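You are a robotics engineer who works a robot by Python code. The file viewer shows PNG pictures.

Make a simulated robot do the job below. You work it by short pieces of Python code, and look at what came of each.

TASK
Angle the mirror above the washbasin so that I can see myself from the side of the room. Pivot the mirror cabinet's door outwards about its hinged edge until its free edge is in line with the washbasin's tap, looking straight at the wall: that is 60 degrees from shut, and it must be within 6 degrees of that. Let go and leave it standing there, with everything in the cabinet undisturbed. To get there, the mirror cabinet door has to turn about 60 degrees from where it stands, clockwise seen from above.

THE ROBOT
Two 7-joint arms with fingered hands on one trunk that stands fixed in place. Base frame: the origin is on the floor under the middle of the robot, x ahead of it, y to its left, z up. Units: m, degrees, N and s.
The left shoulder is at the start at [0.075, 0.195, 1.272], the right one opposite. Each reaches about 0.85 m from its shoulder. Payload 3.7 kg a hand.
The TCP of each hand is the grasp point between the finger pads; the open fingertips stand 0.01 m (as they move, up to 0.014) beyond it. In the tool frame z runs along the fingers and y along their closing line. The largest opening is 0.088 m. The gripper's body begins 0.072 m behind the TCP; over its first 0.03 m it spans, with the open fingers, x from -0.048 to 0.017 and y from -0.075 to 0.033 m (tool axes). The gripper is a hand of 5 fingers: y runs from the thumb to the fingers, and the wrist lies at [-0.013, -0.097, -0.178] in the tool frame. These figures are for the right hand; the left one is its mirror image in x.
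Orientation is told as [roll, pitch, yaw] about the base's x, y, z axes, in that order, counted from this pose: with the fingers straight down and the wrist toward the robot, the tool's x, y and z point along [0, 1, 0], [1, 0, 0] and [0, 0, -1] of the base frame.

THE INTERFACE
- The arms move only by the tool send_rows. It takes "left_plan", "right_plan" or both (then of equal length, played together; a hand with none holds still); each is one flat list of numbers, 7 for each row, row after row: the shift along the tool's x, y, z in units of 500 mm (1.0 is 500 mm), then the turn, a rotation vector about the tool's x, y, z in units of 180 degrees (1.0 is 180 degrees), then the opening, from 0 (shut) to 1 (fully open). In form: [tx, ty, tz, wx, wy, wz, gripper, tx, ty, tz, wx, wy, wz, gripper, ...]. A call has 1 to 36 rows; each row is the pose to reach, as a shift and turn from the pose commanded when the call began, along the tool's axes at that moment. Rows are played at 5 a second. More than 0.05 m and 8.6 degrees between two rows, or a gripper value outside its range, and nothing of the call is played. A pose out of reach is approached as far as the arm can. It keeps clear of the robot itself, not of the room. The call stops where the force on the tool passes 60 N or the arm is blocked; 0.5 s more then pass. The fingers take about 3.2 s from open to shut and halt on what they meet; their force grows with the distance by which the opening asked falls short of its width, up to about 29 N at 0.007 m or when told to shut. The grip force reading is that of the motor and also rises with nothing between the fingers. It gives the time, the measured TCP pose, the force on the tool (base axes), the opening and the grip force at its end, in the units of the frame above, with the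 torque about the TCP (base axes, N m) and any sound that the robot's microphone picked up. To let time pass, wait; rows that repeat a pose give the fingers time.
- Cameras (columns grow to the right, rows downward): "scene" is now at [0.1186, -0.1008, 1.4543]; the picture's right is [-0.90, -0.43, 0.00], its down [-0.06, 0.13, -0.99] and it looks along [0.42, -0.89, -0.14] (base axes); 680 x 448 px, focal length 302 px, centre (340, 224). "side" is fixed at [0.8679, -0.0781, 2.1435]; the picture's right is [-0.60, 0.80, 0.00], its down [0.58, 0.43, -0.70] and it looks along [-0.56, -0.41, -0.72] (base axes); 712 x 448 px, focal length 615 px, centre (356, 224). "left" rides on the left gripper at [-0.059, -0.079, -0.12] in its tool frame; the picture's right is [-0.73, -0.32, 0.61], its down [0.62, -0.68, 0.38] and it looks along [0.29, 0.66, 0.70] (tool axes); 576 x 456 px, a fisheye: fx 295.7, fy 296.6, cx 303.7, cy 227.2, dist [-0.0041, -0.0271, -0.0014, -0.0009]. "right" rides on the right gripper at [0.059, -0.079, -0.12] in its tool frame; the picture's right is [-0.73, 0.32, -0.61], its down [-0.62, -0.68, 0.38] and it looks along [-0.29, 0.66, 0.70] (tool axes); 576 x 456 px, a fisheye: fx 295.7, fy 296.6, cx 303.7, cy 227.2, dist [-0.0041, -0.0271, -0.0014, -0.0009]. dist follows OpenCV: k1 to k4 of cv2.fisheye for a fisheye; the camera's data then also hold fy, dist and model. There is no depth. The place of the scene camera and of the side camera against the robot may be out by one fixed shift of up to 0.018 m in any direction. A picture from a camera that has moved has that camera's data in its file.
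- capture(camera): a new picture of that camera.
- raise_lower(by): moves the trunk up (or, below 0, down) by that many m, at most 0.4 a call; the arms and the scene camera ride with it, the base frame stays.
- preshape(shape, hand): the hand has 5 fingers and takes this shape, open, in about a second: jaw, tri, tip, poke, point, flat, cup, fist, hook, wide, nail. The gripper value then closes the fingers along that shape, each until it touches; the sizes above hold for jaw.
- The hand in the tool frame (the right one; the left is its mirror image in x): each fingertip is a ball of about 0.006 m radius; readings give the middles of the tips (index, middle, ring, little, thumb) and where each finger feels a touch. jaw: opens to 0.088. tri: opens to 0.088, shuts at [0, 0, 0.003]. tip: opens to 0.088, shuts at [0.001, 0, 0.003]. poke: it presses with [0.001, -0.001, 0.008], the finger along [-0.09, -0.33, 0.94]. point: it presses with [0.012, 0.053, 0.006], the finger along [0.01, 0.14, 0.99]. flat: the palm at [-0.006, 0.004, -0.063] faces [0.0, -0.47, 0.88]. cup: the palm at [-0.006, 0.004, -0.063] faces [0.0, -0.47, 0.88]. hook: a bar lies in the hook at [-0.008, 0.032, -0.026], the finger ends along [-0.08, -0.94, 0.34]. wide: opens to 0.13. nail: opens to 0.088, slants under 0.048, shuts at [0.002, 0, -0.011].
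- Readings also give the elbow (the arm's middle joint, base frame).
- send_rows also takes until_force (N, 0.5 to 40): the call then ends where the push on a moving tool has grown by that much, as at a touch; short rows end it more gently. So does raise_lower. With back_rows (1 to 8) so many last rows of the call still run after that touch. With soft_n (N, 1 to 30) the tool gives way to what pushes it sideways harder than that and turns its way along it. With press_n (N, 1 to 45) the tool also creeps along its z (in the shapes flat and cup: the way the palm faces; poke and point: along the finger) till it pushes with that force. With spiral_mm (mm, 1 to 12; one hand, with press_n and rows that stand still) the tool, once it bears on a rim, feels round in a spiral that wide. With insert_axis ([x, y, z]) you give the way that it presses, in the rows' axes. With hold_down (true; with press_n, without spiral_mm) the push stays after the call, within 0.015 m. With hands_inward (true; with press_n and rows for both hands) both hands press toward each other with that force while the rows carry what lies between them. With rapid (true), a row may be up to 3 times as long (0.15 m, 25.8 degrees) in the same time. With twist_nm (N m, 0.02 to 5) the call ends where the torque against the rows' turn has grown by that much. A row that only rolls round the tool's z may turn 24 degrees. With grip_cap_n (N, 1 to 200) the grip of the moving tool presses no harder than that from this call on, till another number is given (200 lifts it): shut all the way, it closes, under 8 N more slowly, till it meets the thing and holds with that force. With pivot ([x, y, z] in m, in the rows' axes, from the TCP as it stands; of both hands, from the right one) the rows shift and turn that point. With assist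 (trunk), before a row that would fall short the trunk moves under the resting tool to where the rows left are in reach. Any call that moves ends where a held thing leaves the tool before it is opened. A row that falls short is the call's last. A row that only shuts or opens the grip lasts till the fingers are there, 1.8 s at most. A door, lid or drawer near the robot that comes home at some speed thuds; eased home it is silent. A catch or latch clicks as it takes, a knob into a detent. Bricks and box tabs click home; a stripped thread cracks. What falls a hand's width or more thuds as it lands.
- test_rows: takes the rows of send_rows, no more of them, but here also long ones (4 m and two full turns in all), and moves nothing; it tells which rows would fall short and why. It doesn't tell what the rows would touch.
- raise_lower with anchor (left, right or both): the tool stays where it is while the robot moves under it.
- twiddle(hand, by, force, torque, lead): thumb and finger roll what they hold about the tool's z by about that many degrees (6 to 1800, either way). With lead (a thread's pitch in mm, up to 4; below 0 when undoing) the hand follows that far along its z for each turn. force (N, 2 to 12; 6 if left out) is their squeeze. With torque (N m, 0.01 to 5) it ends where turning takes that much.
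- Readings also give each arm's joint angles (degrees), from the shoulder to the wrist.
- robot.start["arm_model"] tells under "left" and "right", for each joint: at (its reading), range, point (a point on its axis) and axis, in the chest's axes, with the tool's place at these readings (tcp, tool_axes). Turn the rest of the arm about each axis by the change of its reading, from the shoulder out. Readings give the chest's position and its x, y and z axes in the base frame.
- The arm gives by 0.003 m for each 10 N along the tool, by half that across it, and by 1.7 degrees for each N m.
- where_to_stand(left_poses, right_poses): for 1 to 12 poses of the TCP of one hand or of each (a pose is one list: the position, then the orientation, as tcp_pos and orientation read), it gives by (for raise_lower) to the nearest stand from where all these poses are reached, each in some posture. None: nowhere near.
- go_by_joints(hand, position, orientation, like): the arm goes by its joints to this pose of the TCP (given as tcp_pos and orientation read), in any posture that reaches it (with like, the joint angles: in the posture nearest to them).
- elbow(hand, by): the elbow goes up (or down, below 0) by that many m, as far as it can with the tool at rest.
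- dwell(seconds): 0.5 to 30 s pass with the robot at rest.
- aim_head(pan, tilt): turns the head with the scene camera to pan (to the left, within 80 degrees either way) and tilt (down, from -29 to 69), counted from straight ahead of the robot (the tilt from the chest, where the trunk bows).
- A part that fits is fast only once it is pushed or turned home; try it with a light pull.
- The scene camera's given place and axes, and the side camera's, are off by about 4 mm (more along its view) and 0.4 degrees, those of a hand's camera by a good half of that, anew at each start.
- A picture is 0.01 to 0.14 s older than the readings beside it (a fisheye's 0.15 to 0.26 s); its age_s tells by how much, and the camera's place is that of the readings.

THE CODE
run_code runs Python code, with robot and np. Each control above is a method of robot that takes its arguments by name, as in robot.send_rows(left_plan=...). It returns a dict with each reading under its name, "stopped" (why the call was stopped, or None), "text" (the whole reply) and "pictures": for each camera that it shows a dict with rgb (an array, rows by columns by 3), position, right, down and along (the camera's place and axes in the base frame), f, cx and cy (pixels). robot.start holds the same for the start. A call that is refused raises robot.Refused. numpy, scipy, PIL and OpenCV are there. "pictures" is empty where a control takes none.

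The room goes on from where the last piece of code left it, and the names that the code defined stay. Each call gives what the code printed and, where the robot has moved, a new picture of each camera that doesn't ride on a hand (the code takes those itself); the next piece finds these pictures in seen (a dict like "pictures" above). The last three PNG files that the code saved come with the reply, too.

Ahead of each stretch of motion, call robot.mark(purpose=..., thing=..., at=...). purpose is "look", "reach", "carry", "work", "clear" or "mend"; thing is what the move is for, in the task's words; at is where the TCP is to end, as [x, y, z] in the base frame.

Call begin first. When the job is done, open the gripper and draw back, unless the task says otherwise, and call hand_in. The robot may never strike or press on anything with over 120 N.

Request:
begin()

```text
The code runs in /workdir/runs/start0.
t: 0.0
left_tcp_pos: [0.4305, -0.0418, 1.5497]
left_orientation: [0.0, 0.0, 0.0]
left_ft_force: [0.0, -0.1, -0.1]
left_torque: [0.01, 0.01, 0.01]
left_width: 0.0876
left_finger_force: 0.1
left_shape: jaw
left_fingertips: [[-0.0051, 0.0485, 0.0016], [0.0091, 0.0499, 0.0033], [0.0234, 0.049, -0.0003], [0.0372, 0.048, -0.0161], [0.0001, -0.0496, 0.0008]]
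left_joint angles: [147.3, 7.7, -76.2, 66.4, -81.5, 110.4, -117.9]
left_elbow: [0.2734, 0.2116, 1.5438]
right_tcp_pos: [0.3011, -0.3103, 1.4878]
right_orientation: [0.1, 0.0, 0.0]
right_ft_force: [-0.1, -0.3, -0.2]
right_torque: [0.02, -0.01, 0.02]
right_width: 0.0875
right_finger_force: 0.1
right_shape: jaw
right_fingertips: [[0.0051, 0.0491, 0.0017], [-0.0095, 0.05, 0.0028], [-0.023, 0.0498, -0.0001], [-0.0356, 0.0476, -0.0157], [-0.0007, -0.0504, 0.0009]]
right_joint angles: [27.4, 122.8, 35.7, 106.0, -54.3, 96.8, -147.3]
right_elbow: [0.0203, -0.4647, 1.4604]
trunk travel left (down, up): [-0.29, 0.125]
chest position: [0.055, 0.0009, 1.2739]
chest axes: [[0.9966, 0.0002, -0.0822], [-0.0002, 1.0, 0.0], [0.0822, 0.0, 0.9966]]
head pan, tilt: [-64.6, 8.2]
at 0 s; pictures: scene, side
```

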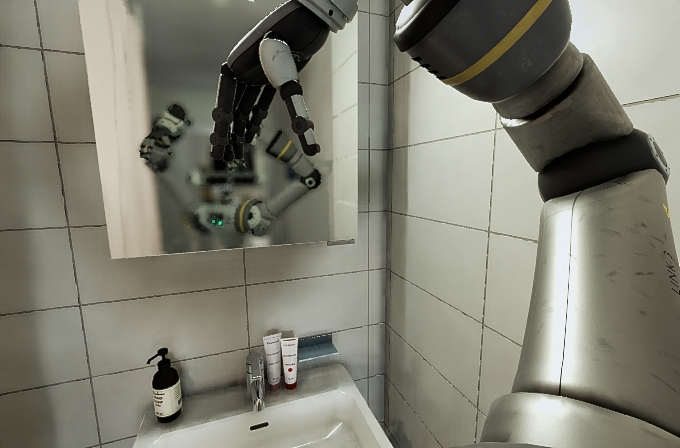

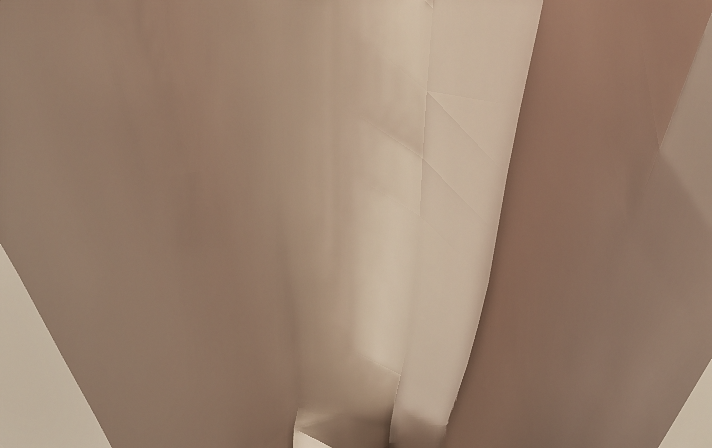

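```python
from PIL import Image
import cv2, json
print(robot.start.keys())
print(robot.start['arm_model'])
def cap(c,name=None,s=2):
    r=robot.capture(camera=c); p=r['pictures'][c]
    im=Image.fromarray(p['rgb']); im=im.resize((im.width*s,im.height*s),Image.LANCZOS); im.save((name or c)+'.png')
    return p
P0=cap('scene');PL0=cap('left');PR0=cap('right')
for p in (P0,PL0,PR0): print({k:v for k,v in p.items() if k!='rgb'})
```

```text
dict_keys(['stopped', 'text', 't', 'left_tcp_pos', 'left_orientation', 'left_ft_force', 'left_torque', 'left_width', 'left_finger_force', 'left_shape', 'left_fingertips', 'left_joint angles', 'left_elbow', 'right_tcp_pos', 'right_orientation', 'right_ft_force', 'right_torque', 'right_width', 'right_finger_force', 'right_shape', 'right_fingertips', 'right_joint angles', 'right_elbow', 'trunk travel left (down, up)', 'chest position', 'chest axes', 'head pan, tilt', 'pictures', 'arm_model'])
{'left': {'at': [147.29, 7.66, -76.23, 66.37, -81.53, 110.41, -117.87], 'range': [[-66.0, 170.0], [-23.0, 147.0], [-147.0, 147.0], [2.0, 144.0], [-164.0, 164.0], [-115.0, 115.0], [-172.0, 172.0]], 'point': [[0.02, 0.125, 0.0], [0.02, 0.195, 0.0], [0.0735, 0.2083, 0.0833], [0.1943, 0.2105, 0.2846], [0.22, 0.1443, 0.359], [0.2399, -0.0288, 0.4743], [0.2765, -0.0288, 0.4332]], 'axis': [[0.0, -1.0, 0.0], [-0.8414, 0.0, 0.5404], [-0.5356, -0.1333, -0.8339], [0.8344, -0.2359, -0.4982], [-0.0953, 0.8284, -0.5519], [0.6598, 0.4677, 0.5881], [-0.6654, -0.0001, 0.7465]], 'slides': [False, False, False, False, False, False, False], 'tcp': [0.351, -0.0414, 0.305], 'tool_axes': [[-0.0003, 1.0, -0.0002], [0.9966, 0.0003, 0.0821], [0.0821, -0.0001, -0.9966]]}, 'right': {'at': [27.39, 122.79, 35.69, 106.01, -54.26, 96.81, -147.34], 'range': [[-66.0, 170.0], [-23.0, 147.0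], [-147.0, 147.0], [2.0, 144.0], [-164.0, 164.0], [-115.0, 115.0], [-172.0, 172.0]], 'point': [[0.02, -0.125, 0.0], [0.02, -0.195, 0.0], [-0.0049, -0.2789, 0.048], [-0.0481, -0.4653, 0.1843], [0.0024, -0.4343, 0.2683], [0.1163, -0.3224, 0.403], [0.1529, -0.3224, 0.362]], 'axis': [[0.0, -1.0, 0.0], [-0.8879, 0.0, -0.46], [-0.2491, -0.8406, 0.4809], [-0.8321, 0.4399, 0.3378], [0.545, 0.5356, 0.645], [-0.4026, 0.842, -0.359], [0.6656, 0.0001, -0.7463]], 'slides': [False, False, False, False, False, False, False], 'tcp': [0.2275, -0.3097, 0.2338], 'tool_axes': [[0.0001, 1.0, 0.0002], [0.9966, -0.0001, 0.0825], [0.0825, 0.0002, -0.9966]]}}
{'position': array([ 0.1186, -0.1008,  1.4543]), 'right': array([-0.9032, -0.4292,  0.    ]), 'down': array([-0.0612,  0.1288, -0.9898]), 'along': array([ 0.4248, -0.894 , -0.1426]), 'f': 301.6, 'cx': 340.0, 'cy': 224.0, 'age_s': 0.048}
{'position': array([ 0.3501, -0.101 ,  1.6699]), 'right': array([-0.323 , -0.7265, -0.6066]), 'down': array([-0.6815,  0.6232, -0.3836]), 'along': array([ 0.6566,  0.2895, -0.6964]), 'f': 295.7, 'cx': 303.7, 'cy': 227.2, 'fy': 296.6, 'dist': array([-0.0041, -0.0271, -0.0014, -0.0009]), 'model': 'fisheye', 'age_s': 0.25}
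{'position': array([ 0.2207, -0.2496,  1.6084]), 'right': array([ 0.3232, -0.727 ,  0.6058]), 'down': array([-0.6814, -0.623 , -0.3841]), 'along': array([ 0.6567, -0.2887, -0.6968]), 'f': 295.7, 'cx': 303.7, 'cy': 227.2, 'fy': 296.6, 'dist': array([-0.0041, -0.0271, -0.0014, -0.0009]), 'model': 'fisheye', 'age_s': 0.2}
at 0 s; pictures: scene.png, left.png, right.png
```

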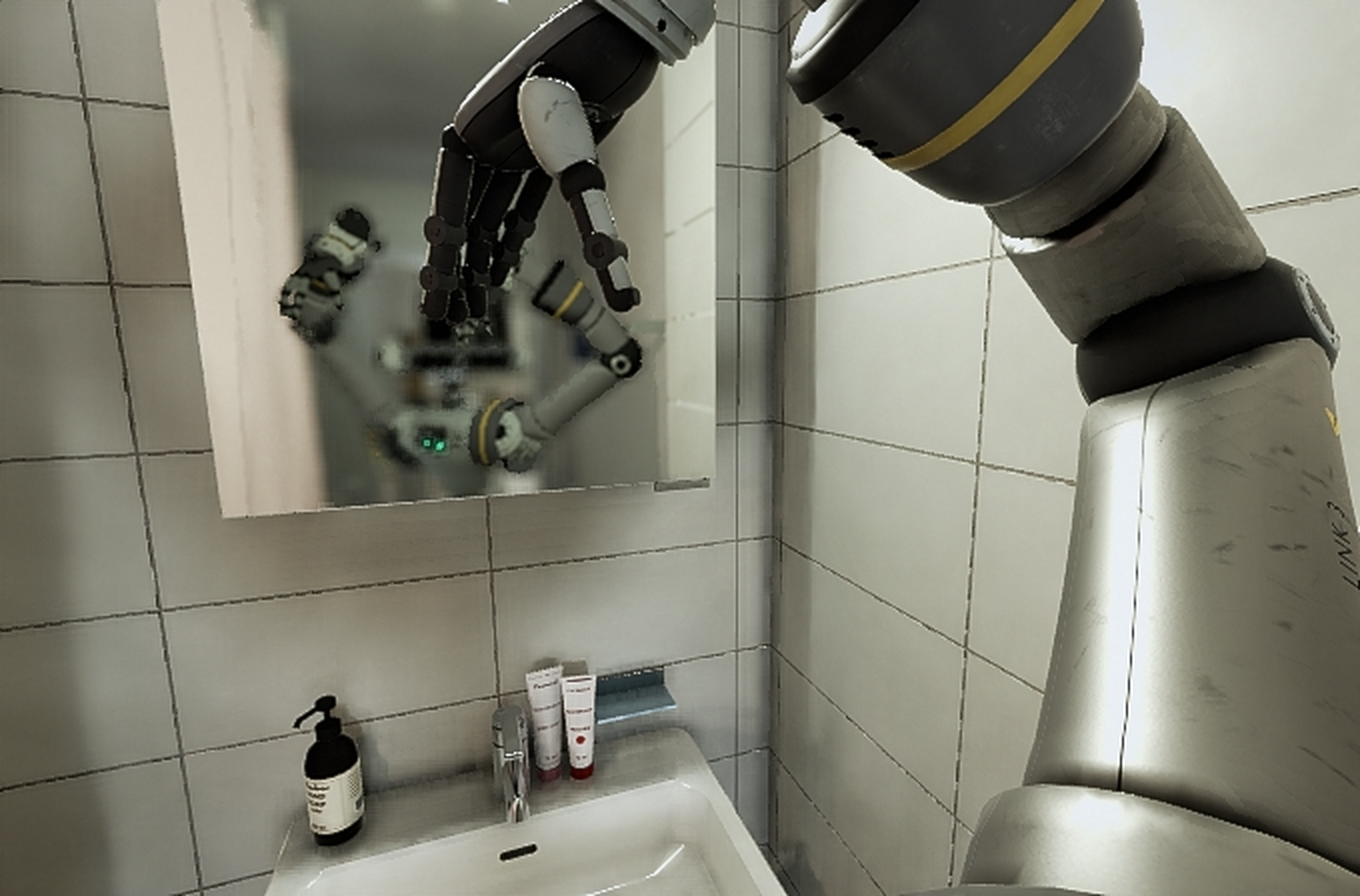

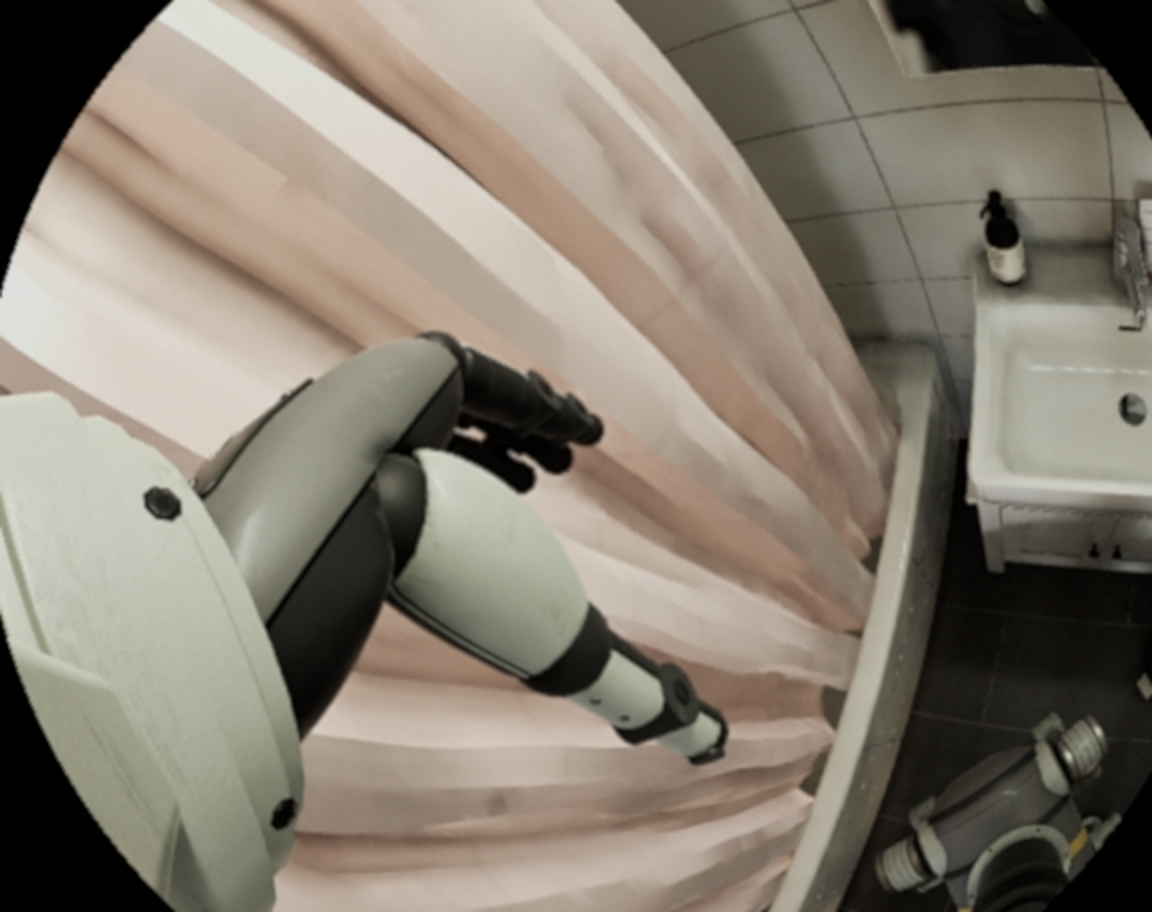

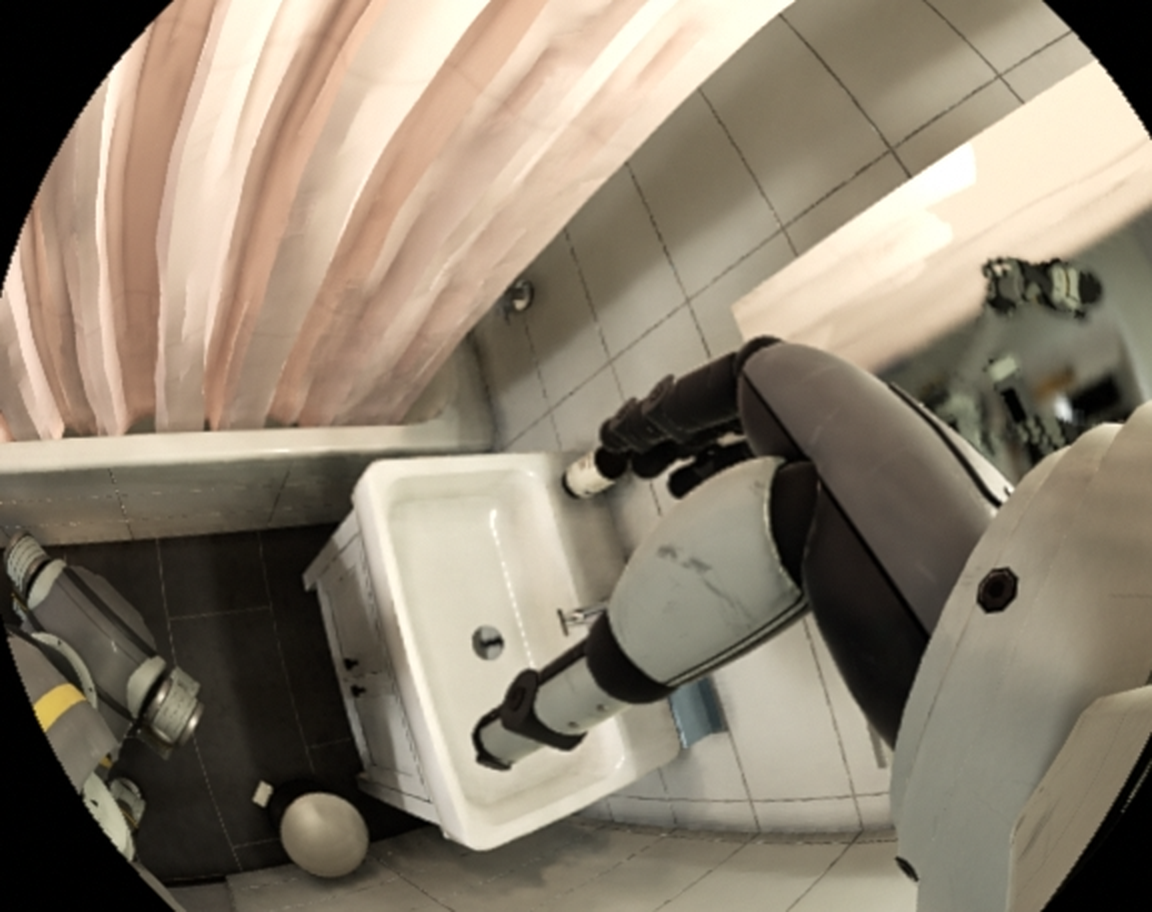

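```python
def ray(p,u,v):
    if p.get('model')=='fisheye':
        K=np.array([[p['f'],0,p['cx']],[0,p['fy'],p['cy']],[0,0,1]])
        xd=(u-p['cx'])/p['f']; yd=(v-p['cy'])/p['fy']; td=np.hypot(xd,yd); th=td; k=p['dist']
        for _ in range(30):
            f=th*(1+k[0]*th**2+k[1]*th**4+k[2]*th**6+k[3]*th**8)-td
            df=1+3*k[0]*th**2+5*k[1]*th**4+7*k[2]*th**6+9*k[3]*th**8
            th-=f/df
        d=np.array([np.sin(th)*xd/td,np.sin(th)*yd/td,np.cos(th)])
    else:
        d=np.array([(u-p['cx'])/p['f'],(v-p['cy'])/p['f'],1.])
    w=d[0]*np.array(p['right'])+d[1]*np.array(p['down'])+d[2]*np.array(p['along'])
    return np.array(p['position']),w/np.linalg.norm(w)
def proj(p,X):
    q=np.array(X)-p['position']; x,y,z=q@p['right'],q@p['down'],q@p['along']
    if p.get('model')=='fisheye':
        r=np.hypot(x,y); th=np.arctan2(r,z); k=p['dist']; td=th*(1+k[0]*th**2+k[1]*th**4+k[2]*th**6+k[3]*th**8)
        return np.array([p['cx']+p['f']*td*x/r,p['cy']+p['fy']*td*y/r])
    return np.array([p['cx']+p['f']*x/z,p['cy']+p['f']*y/z])
def tri(*rs):
    A=np.zeros((3,3));b=np.zeros(3)
    for o,d in rs:
        M=np.eye(3)-np.outer(d,d);A+=M;b+=M@o
    X=np.linalg.solve(A,b)
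    return X,[round(float(np.linalg.norm(np.cross(X-o,d))),4) for o,d in rs]
def crop(p,u0,v0,u1,v1,s,name):
    im=Image.fromarray(p['rgb']).crop((u0,v0,u1,v1)); im=im.resize((im.width*s,im.height*s),Image.BICUBIC); im.save(name+'.png')
np.set_printoptions(precision=4,suppress=True)
h=lambda u,v:((u+.5)/2-.5,(v+.5)/2-.5)
print('LL',tri(ray(P0,*h(223,518)),ray(PL0,*h(908,77)),ray(PR0,*h(732,306))))
print('handle',tri(ray(P0,*h(709,485)),ray(PR0,*h(885,766))))
print('spout',tri(ray(P0,*h(517,820)),ray(PL0,*h(1140,327)),ray(PR0,*h(563,622))))
print('soap',tri(ray(P0,*h(327,700)),ray(PL0,*h(995,193))))
crop(P0,300,210,380,270,12,'a'); crop(PR0,400,330,480,410,10,'b'); crop(P0,225,320,345,420,9,'c')
```

```text
LL (array([ 0.837 , -0.4524,  1.2911]), [0.0087, 0.0042, 0.0084])
handle (array([ 0.4362, -0.85  ,  1.2859]), [0.0046, 0.0046])
spout (array([ 0.5804, -0.5958,  0.9082]), [0.0111, 0.0088, 0.0082])
soap (array([ 0.8654, -0.5682,  1.0071]), [0.0055, 0.0055])
at 0 s; pictures: a.png, b.png, c.png
```

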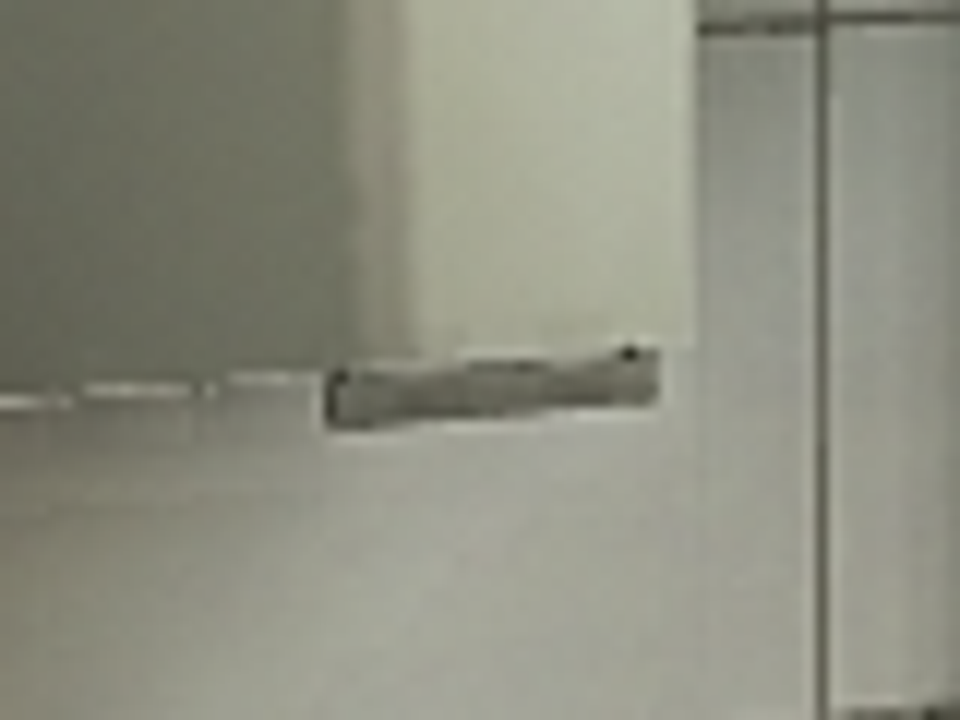

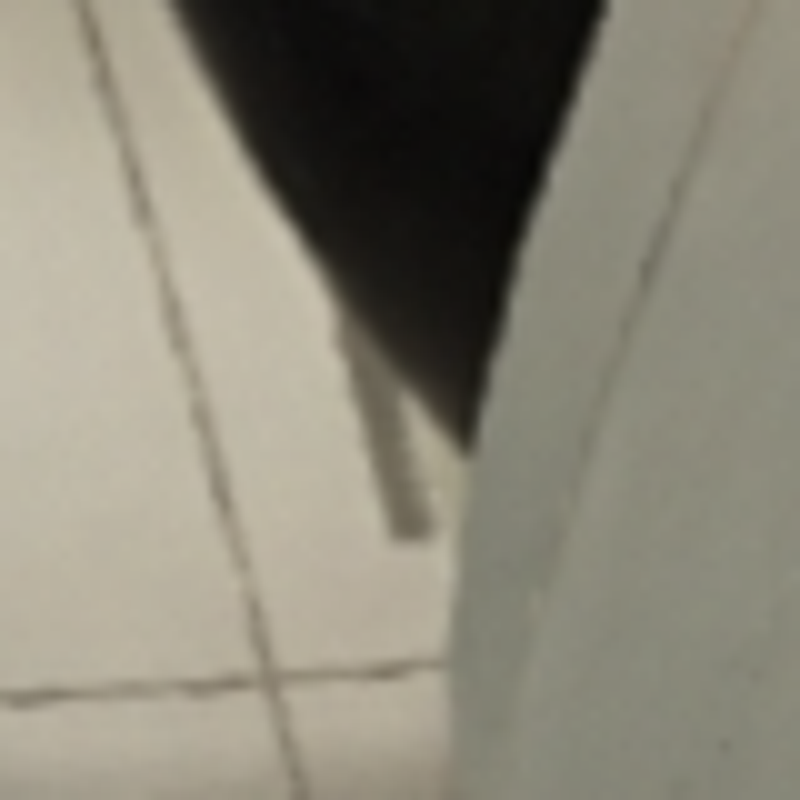

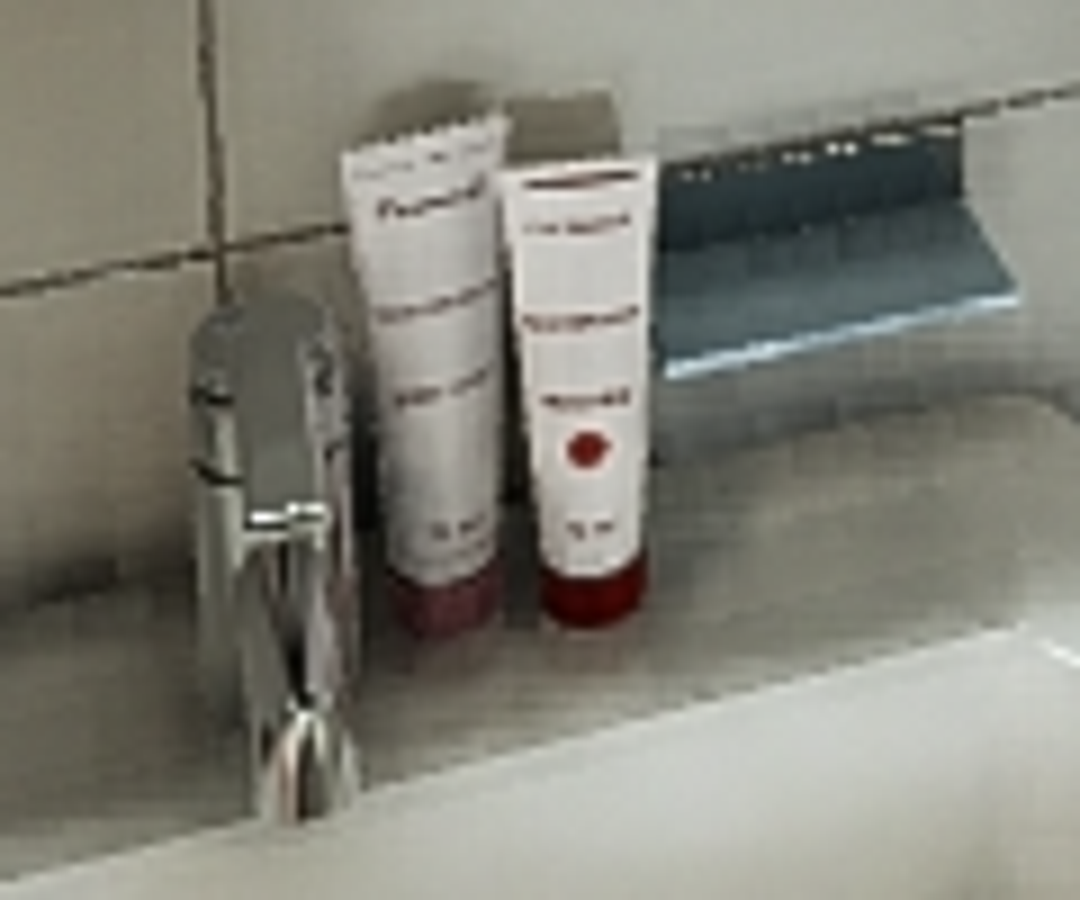

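```python
from scipy.spatial.transform import Rotation as Rot
from PIL import ImageDraw
R0=np.array([[0,1,0],[1,0,0],[0,0,-1.]]).T
def Rof(o): return Rot.from_euler('xyz',o,degrees=True).as_matrix()@R0
def oof(R): return Rot.from_matrix(R@R0.T).as_euler('xyz',degrees=True)
def tips(r,hand='right'):
    return np.array(r[hand+'_tcp_pos'])+np.array(r[hand+'_fingertips'])@Rof(r[hand+'_orientation']).T
def cropm(p,box,s,name,pts=(),lines=(),grid=0,gain=None):
    u0,v0,u1,v1=box
    rgb=p['rgb']
    if gain: rgb=(255*(rgb/255.)**gain).astype(np.uint8)
    im=Image.fromarray(rgb).crop(box); im=im.resize((im.width*s,im.height*s),Image.BICUBIC); d=ImageDraw.Draw(im)
    f=lambda X:tuple((proj(p,X)-[u0,v0]+.5)*s)
    for X in pts:
        a,b=f(X); d.ellipse((a-3,b-3,a+3,b+3),outline=(255,0,0),width=2)
    for A,B in lines:
        d.line([f(np.array(A)*(1-t)+np.array(B)*t) for t in np.linspace(0,1,20)],fill=(0,255,0),width=1)
    if grid:
        for u in range(-(-u0//grid)*grid,u1,grid): d.line([((u-u0+.5)*s,0),((u-u0+.5)*s,8)],fill=(255,255,0)); d.text(((u-u0+.5)*s+2,8),str(u),fill=(255,255,0))
        for v in range(-(-v0//grid)*grid,v1,grid): d.line([(0,(v-v0+.5)*s),(8,(v-v0+.5)*s)],fill=(255,255,0)); d.text((10,(v-v0+.5)*s-4),str(v),fill=(255,255,0))
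    im.save(name+'.png')
S=robot.start
cropm(P0,(190,90,340,190),7,'a',pts=tips(S),grid=10)
cropm(PR0,(330,0,576,200),5,'b',grid=10)
cropm(PL0,(330,0,576,200),5,'c',grid=10)
```

```text
at 0 s; pictures: a.png, b.png, c.png
```

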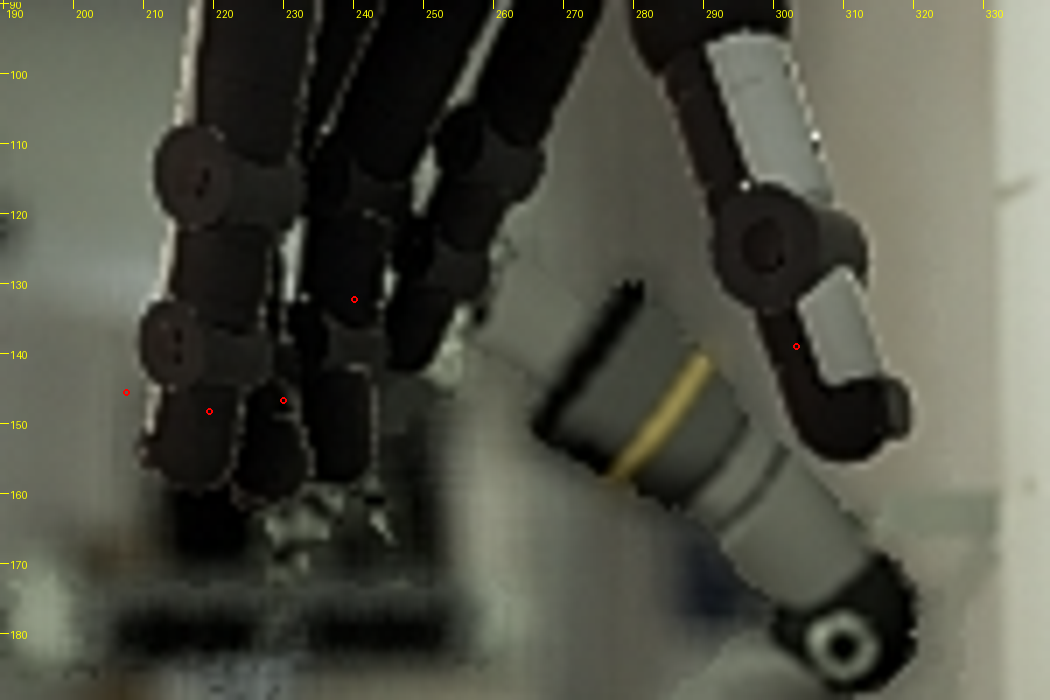

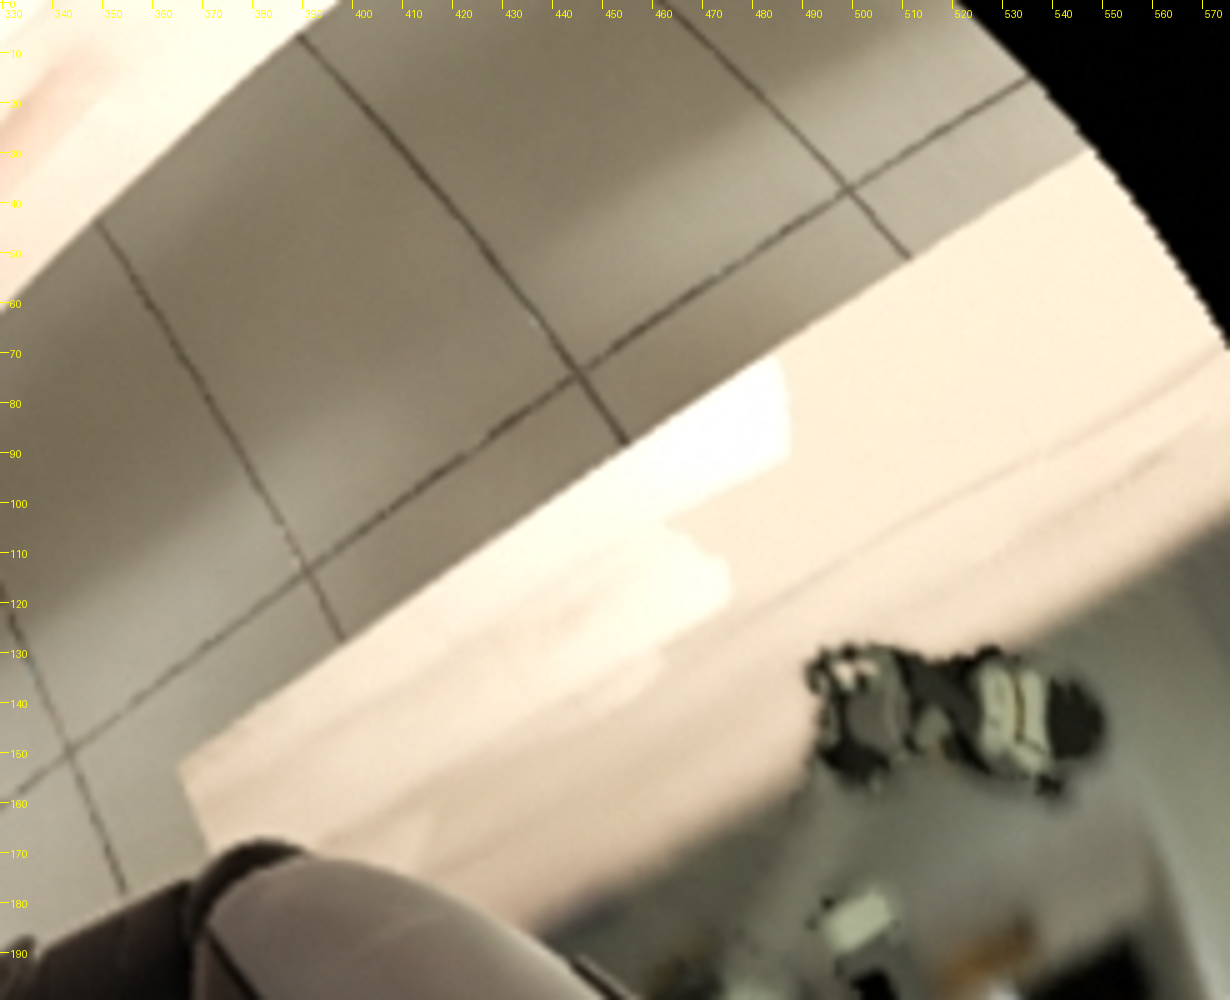

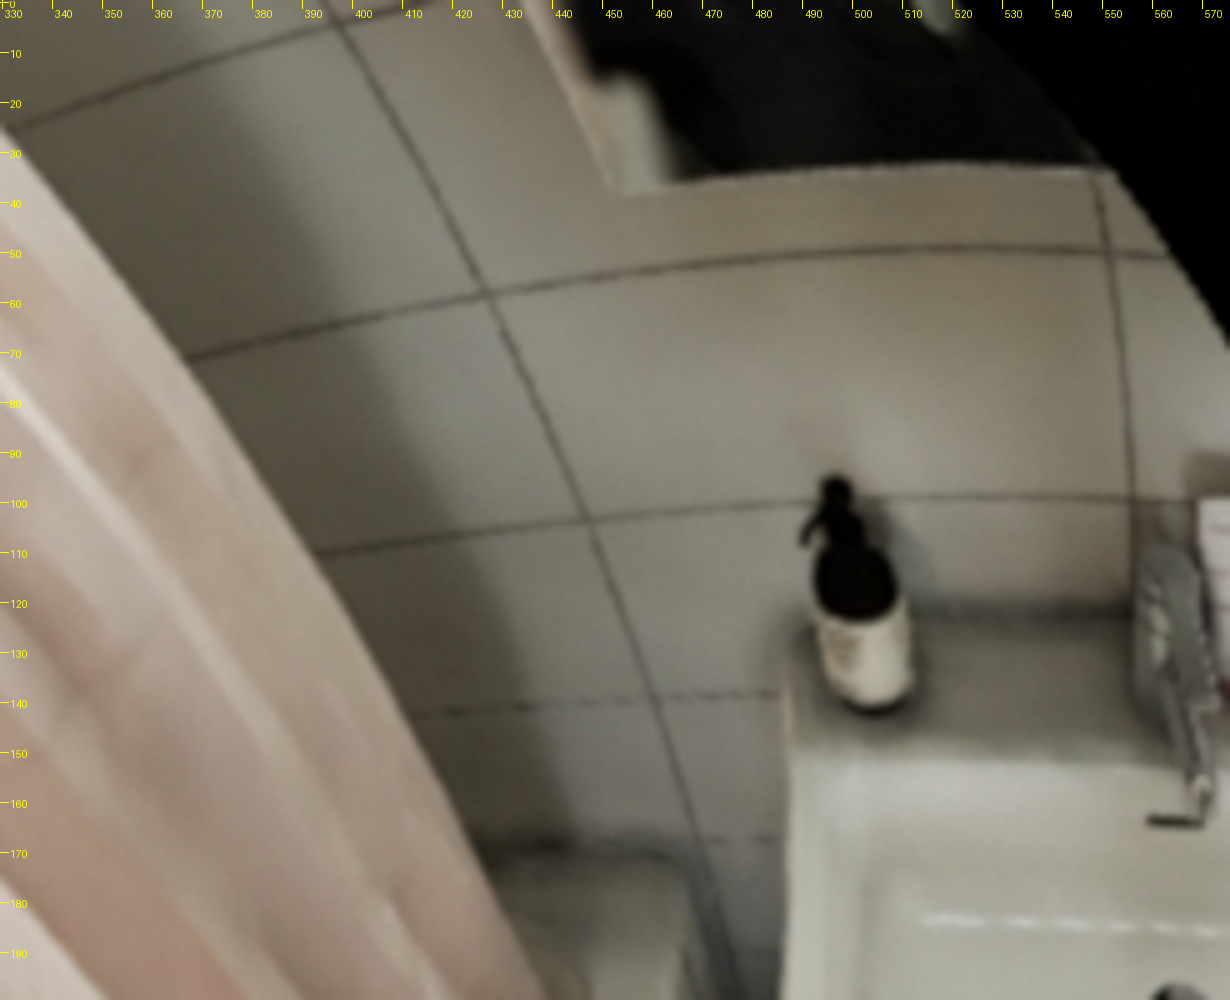

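```python
from scipy.optimize import least_squares
tileobs=[]
for (i,j,u,v) in [(0,3,84,99),(0,2,113,284),(0,1,137,455),(0,0,160,610),(0,-1,181,755),(0,-2,200,888),(1,0,491,570),(1,-1,497,695),(2,4,739,26),(2,3,738,167),(2,2,738,299),(2,1,737,424),(2,0,737,541),(2,-1,736,651),(2,-2,736,754)]:
    tileobs.append(('s',P0,i,j,h(u,v)))
for (i,j,u,v) in [(0,0,427.2,58.3),(0,1,397.3,4.5),(0,-1,447,103.3),(0,-2,460.5,139.3),(1,0,551.3,50),(1,-1,556,99)]: tileobs.append(('l',PL0,i,j,(u,v)))
for (i,j,u,v) in [(0,3,499.2,37.3),(0,2,445.3,74.2),(0,1,391,113.6),(0,0,343.3,149.8),(2,0,426.7,397.7)]: tileobs.append(('r',PR0,i,j,(u,v)))
def corr(p,c,base_shift=None):
    q=dict(p); M=np.array([p['right'],p['down'],p['along']]).T
    M2=M@Rot.from_rotvec(c[3:6]).as_matrix()
    q['position']=np.array(p['position'])+(M@c[:3] if base_shift is None else c[:3])
    q['right'],q['down'],q['along']=M2.T
    return q
def cc(k,p,x): 
    return corr(p,x[0:6],True) if k=='s' else corr(p,x[6:12]) if k=='l' else corr(p,x[12:18])
def en(psi): return np.array([np.cos(psi),np.sin(psi),0]),np.array([np.sin(psi),-np.cos(psi),0])
Z=np.array([0,0,1.])
tipobs=[(P0,tips(S)[0],(216.5,153.5)),(P0,tips(S)[1],(227.5,155.5)),(P0,tips(S)[2],(237.5,153)),(P0,tips(S)[4],(310.5,149))]
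def res(x):
    r=[]; psi,nw,e0,z0,W,H,nd,eL,eR,zb=x[18:28]; e,n=en(psi)
    for k,p,i,j,uv in tileobs: r+=list((proj(cc(k,p,x),e*(e0+i*W)+n*nw+Z*(z0+j*H))-uv)/.5)
    for p,X,uv in tipobs: r+=list((proj(cc('s',p,x),X)-uv)/1.5)
    LL=e*eL+n*nd+Z*zb; LR=e*eR+n*nd+Z*zb
    r+=list((proj(cc('s',P0,x),LL)-h(223,518))/.6)+list((proj(cc('l',PL0,x),LL)-(453,38.5))/.8)+list((proj(cc('r',PR0,x),LL)-(364.7,152.7))/.6)
    r+=list((proj(cc('s',P0,x),LR)-(357.5,238.3))/.6)
    r+=list(x[0:3]/.011)+list(x[3:6]/.007)+list(x[6:9]/.003)+list(x[9:12]/.005)+list(x[12:15]/.003)+list(x[15:18]/.005)
    return np.array(r)
x0=np.r_[np.zeros(18),np.radians(225),-1.06,-.35,1.1,.4,.2,-.91,-.27,.3,1.29]
sol=least_squares(res,x0); x=sol.x; sd=np.sqrt(np.diag(np.linalg.inv(sol.jac.T@sol.jac)))
print(sol.cost,np.abs(sol.fun).max()); print(x[:18].reshape(3,6)); print(np.degrees(x[18]),np.degrees(sd[18])); print(x[19:],sd[19:])
e,n=en(x[18]); 
def W_(X): X=np.array(X); return np.array([X@e,X@n,X[2]])
def B_(a,b,c): return a*e+b*n+c*Z
def onplane(p,uv,nn,d):
    o,dd=ray(p,*uv); return o+dd*(d-o@nn)/(dd@nn)
Ps=cc('s',P0,x);Pr=cc('r',PR0,x);Pl=cc('l',PL0,x)
print('corner',W_(onplane(Ps,h(777,298),n,x[19])))
X,er=tri(ray(Ps,354.5,243.2),ray(Pr,438.8,383.6));print('tab low right',W_(X),er)
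X,er=tri(ray(Ps,354.5,238.6),ray(Pr,443,383.2));print('tab top right',W_(X),er)
for uv in [(326.7,240.5),(326.9,245.5),(354.5,238.6),(354.5,243.2)]: print(W_(onplane(Ps,uv,n,x[24])))
for uv in [(438.8,383.6),(443,383.2)]: print('r',W_(onplane(Pr,uv,n,x[24])))
X,er=tri(ray(Ps,256.5,377.3),ray(Pl,566,131));print('tap lever',W_(X),er)
X,er=tri(ray(Ps,*h(518,852)),ray(Pl,564.5,163.7),ray(Pr,*h(563,622)));print('overflow',W_(X),er)
print('shoulder',W_([.075,-.195,1.272]),'elbow',W_(S['right_elbow']),'tcp',W_(S['right_tcp_pos']),'ltcp',W_(S['left_tcp_pos']))
```

```text
9.917316036842484 1.3498527842697596
[[ 0.0009  0.0095  0.0079 -0.0082 -0.0016  0.0094]
 [ 0.0005  0.0013 -0.     -0.0057  0.0038 -0.    ]
 [ 0.0018  0.0011  0.0006  0.0001  0.0044  0.0025]]
225.0109965904598 0.23526888077348918
[-1.0333 -0.3928  1.1581  0.3919  0.1959 -0.8996 -0.2713  0.2965  1.2975] [0.0119 0.0067 0.0055 0.006  0.003  0.0094 0.0047 0.0055 0.0033]
corner [ 0.4601 -1.0333  1.5537]
tab low right [ 0.2872 -0.9003  1.2848] [0.0006, 0.0006]
tab top right [ 0.2847 -0.8941  1.299 ] [0.0006, 0.0006]
[ 0.2081 -0.8996  1.2989]
[ 0.2084 -0.8996  1.2853]
[ 0.2876 -0.8996  1.2979]
[ 0.2876 -0.8996  1.285 ]
r [ 0.2862 -0.8996  1.2853]
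r [ 0.2866 -0.8996  1.296 ]
tap lever [ 0.0122 -0.9334  0.9275] [0.0001, 0.0001]
overflow [ 0.0086 -0.8949  0.8119] [0.0009, 0.0014, 0.0006]
shoulder [ 0.0849 -0.1909  1.272 ] elbow [ 0.3143 -0.3429  1.4604] tcp [ 0.0066 -0.4323  1.4878] ltcp [-0.2748 -0.334   1.5497]
at 0 s; pictures: none, as the robot has not moved
```

```python
AM=S['arm_model']['right']; q_at=np.array(AM['at']); RNG=np.array(AM['range']); PT=np.array(AM['point']); AX=np.array(AM['axis']); AX/=np.linalg.norm(AX,axis=1)[:,None]
CP=np.array(S['chest position']); CA=np.array(S['chest axes']).T
def fk(q):
    R=np.eye(3); t=np.zeros(3); pts=[]
    for i in range(7):
        pts.append(CP+CA@(R@PT[i]+t))
        Ri=Rot.from_rotvec(AX[i]*np.radians(q[i]-q_at[i])).as_matrix()
        t=t+R@(PT[i]-Ri@PT[i]); R=R@Ri
    return CP+CA@(R@np.array(AM['tcp'])+t), CA@R@np.array(AM['tool_axes']).T, np.array(pts)
print(fk(q_at))
def ik(p,R,q0,w=0.0003,elb=None):
    def f(q):
        pp,RR,pts=fk(q)
        r=np.r_[(pp-p)*10,Rot.from_matrix(RR@R.T).as_rotvec()*2,(q-q0)*w]
        if elb is not None: r=np.r_[r,(pts[3]@e-elb)*.5]
        return r
    s=least_squares(f,np.clip(q0,RNG[:,0]+1.1,RNG[:,1]-1.1),bounds=(RNG[:,0]+1,RNG[:,1]-1)); return s.x,np.linalg.norm(s.fun[:6])
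HG=B_(-.271,-.91,0)
def dirs(th): th=np.radians(th); return e*np.cos(th)+n*np.sin(th), -e*np.sin(th)+n*np.cos(th)
def Rg(th,tilt):
    d,m=dirs(th); t=np.radians(tilt); z=Z*np.cos(t)-m*np.sin(t); y=-m*np.cos(t)-Z*np.sin(t); return np.array([np.cross(y,z),y,z]).T
rng=np.random.default_rng(0)
for tilt in (15,25,35):
    p=HG+dirs(0)[0]*.525+Z*1.288; sols=[]
    for k in range(14):
        q0=np.r_[50,40,0,40,rng.uniform(-160,160),rng.uniform(-60,60),rng.uniform(-170,170)]
        q,er=ik(p,Rg(0,tilt),q0,w=1e-5,elb=.17)
        if er<.01 and not any(np.abs(q-s).max()<10 for s in sols): sols.append(q)
    print('tilt',tilt, robot.where_to_stand(right_poses=[list(HG+dirs(t)[0]*.525+Z*1.288)+list(oof(Rg(t,tilt))) for t in (0,20,40,60)])['text'])
    for q in sols: print(q.round(0),W_(fk(q)[2][3]))
```

```text
(array([ 0.301 , -0.3088,  1.4882]), array([[-0.0001,  1.    ,  0.0003],
       [ 1.    ,  0.0001,  0.0002],
       [ 0.0002,  0.0003, -1.    ]]), array([[ 0.075 , -0.1241,  1.2723],
       [ 0.075 , -0.1941,  1.2723],
       [ 0.0541, -0.278 ,  1.3221],
       [ 0.0223, -0.4644,  1.4615],
       [ 0.0795, -0.4334,  1.5411],
       [ 0.2041, -0.3215,  1.666 ],
       [ 0.2372, -0.3215,  1.6221]]))
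tilt 15 by: None
[  39.   48.   40.   44.  -15.   30. -154.] [ 0.17   -0.4714  1.1133]
[ 105.   75. -146.   44.  -49.  -66.   -3.] [ 0.2335 -0.4892  1.267 ]
[ 28.  67.  -5.  45.  68.  40. 171.] [ 0.2447 -0.4626  1.1637]
[ 40.  47.  41.  44. 163. -30.  27.] [ 0.1681 -0.4719  1.1132]
[  33.   54.   26.   44. -163.  -30.   10.] [ 0.2003 -0.4652  1.1219]
tilt 25 by: 0.0
[  25.   53.   34.   58. -163.  -11.   11.] [ 0.2158 -0.4464  1.1028]
[ 34.  45.  45.  58. 130. -14.  60.] [ 0.17   -0.457   1.0901]
[  34.   45.   45.   58.  -50.   14. -120.] [ 0.17   -0.457   1.0901]
[ 21.  56.  28.  59.  44.  13. 171.] [ 0.2339 -0.4433  1.1134]
tilt 35 by: 0.0
[ 33.  44.  48.  67.  60. -16. 129.] [ 0.17   -0.4515  1.0823]
[ 16.  56.  34.  67. 163.   5.  53.] [ 0.2451 -0.4333  1.1088]
[  20.   53.   37.   67.   21.   -5. -171.] [ 0.23   -0.4364  1.0995]
[  33.   44.   48.   67. -120.   16.  -51.] [ 0.17   -0.4515  1.0823]
at 0 s; pictures: scene, side
```

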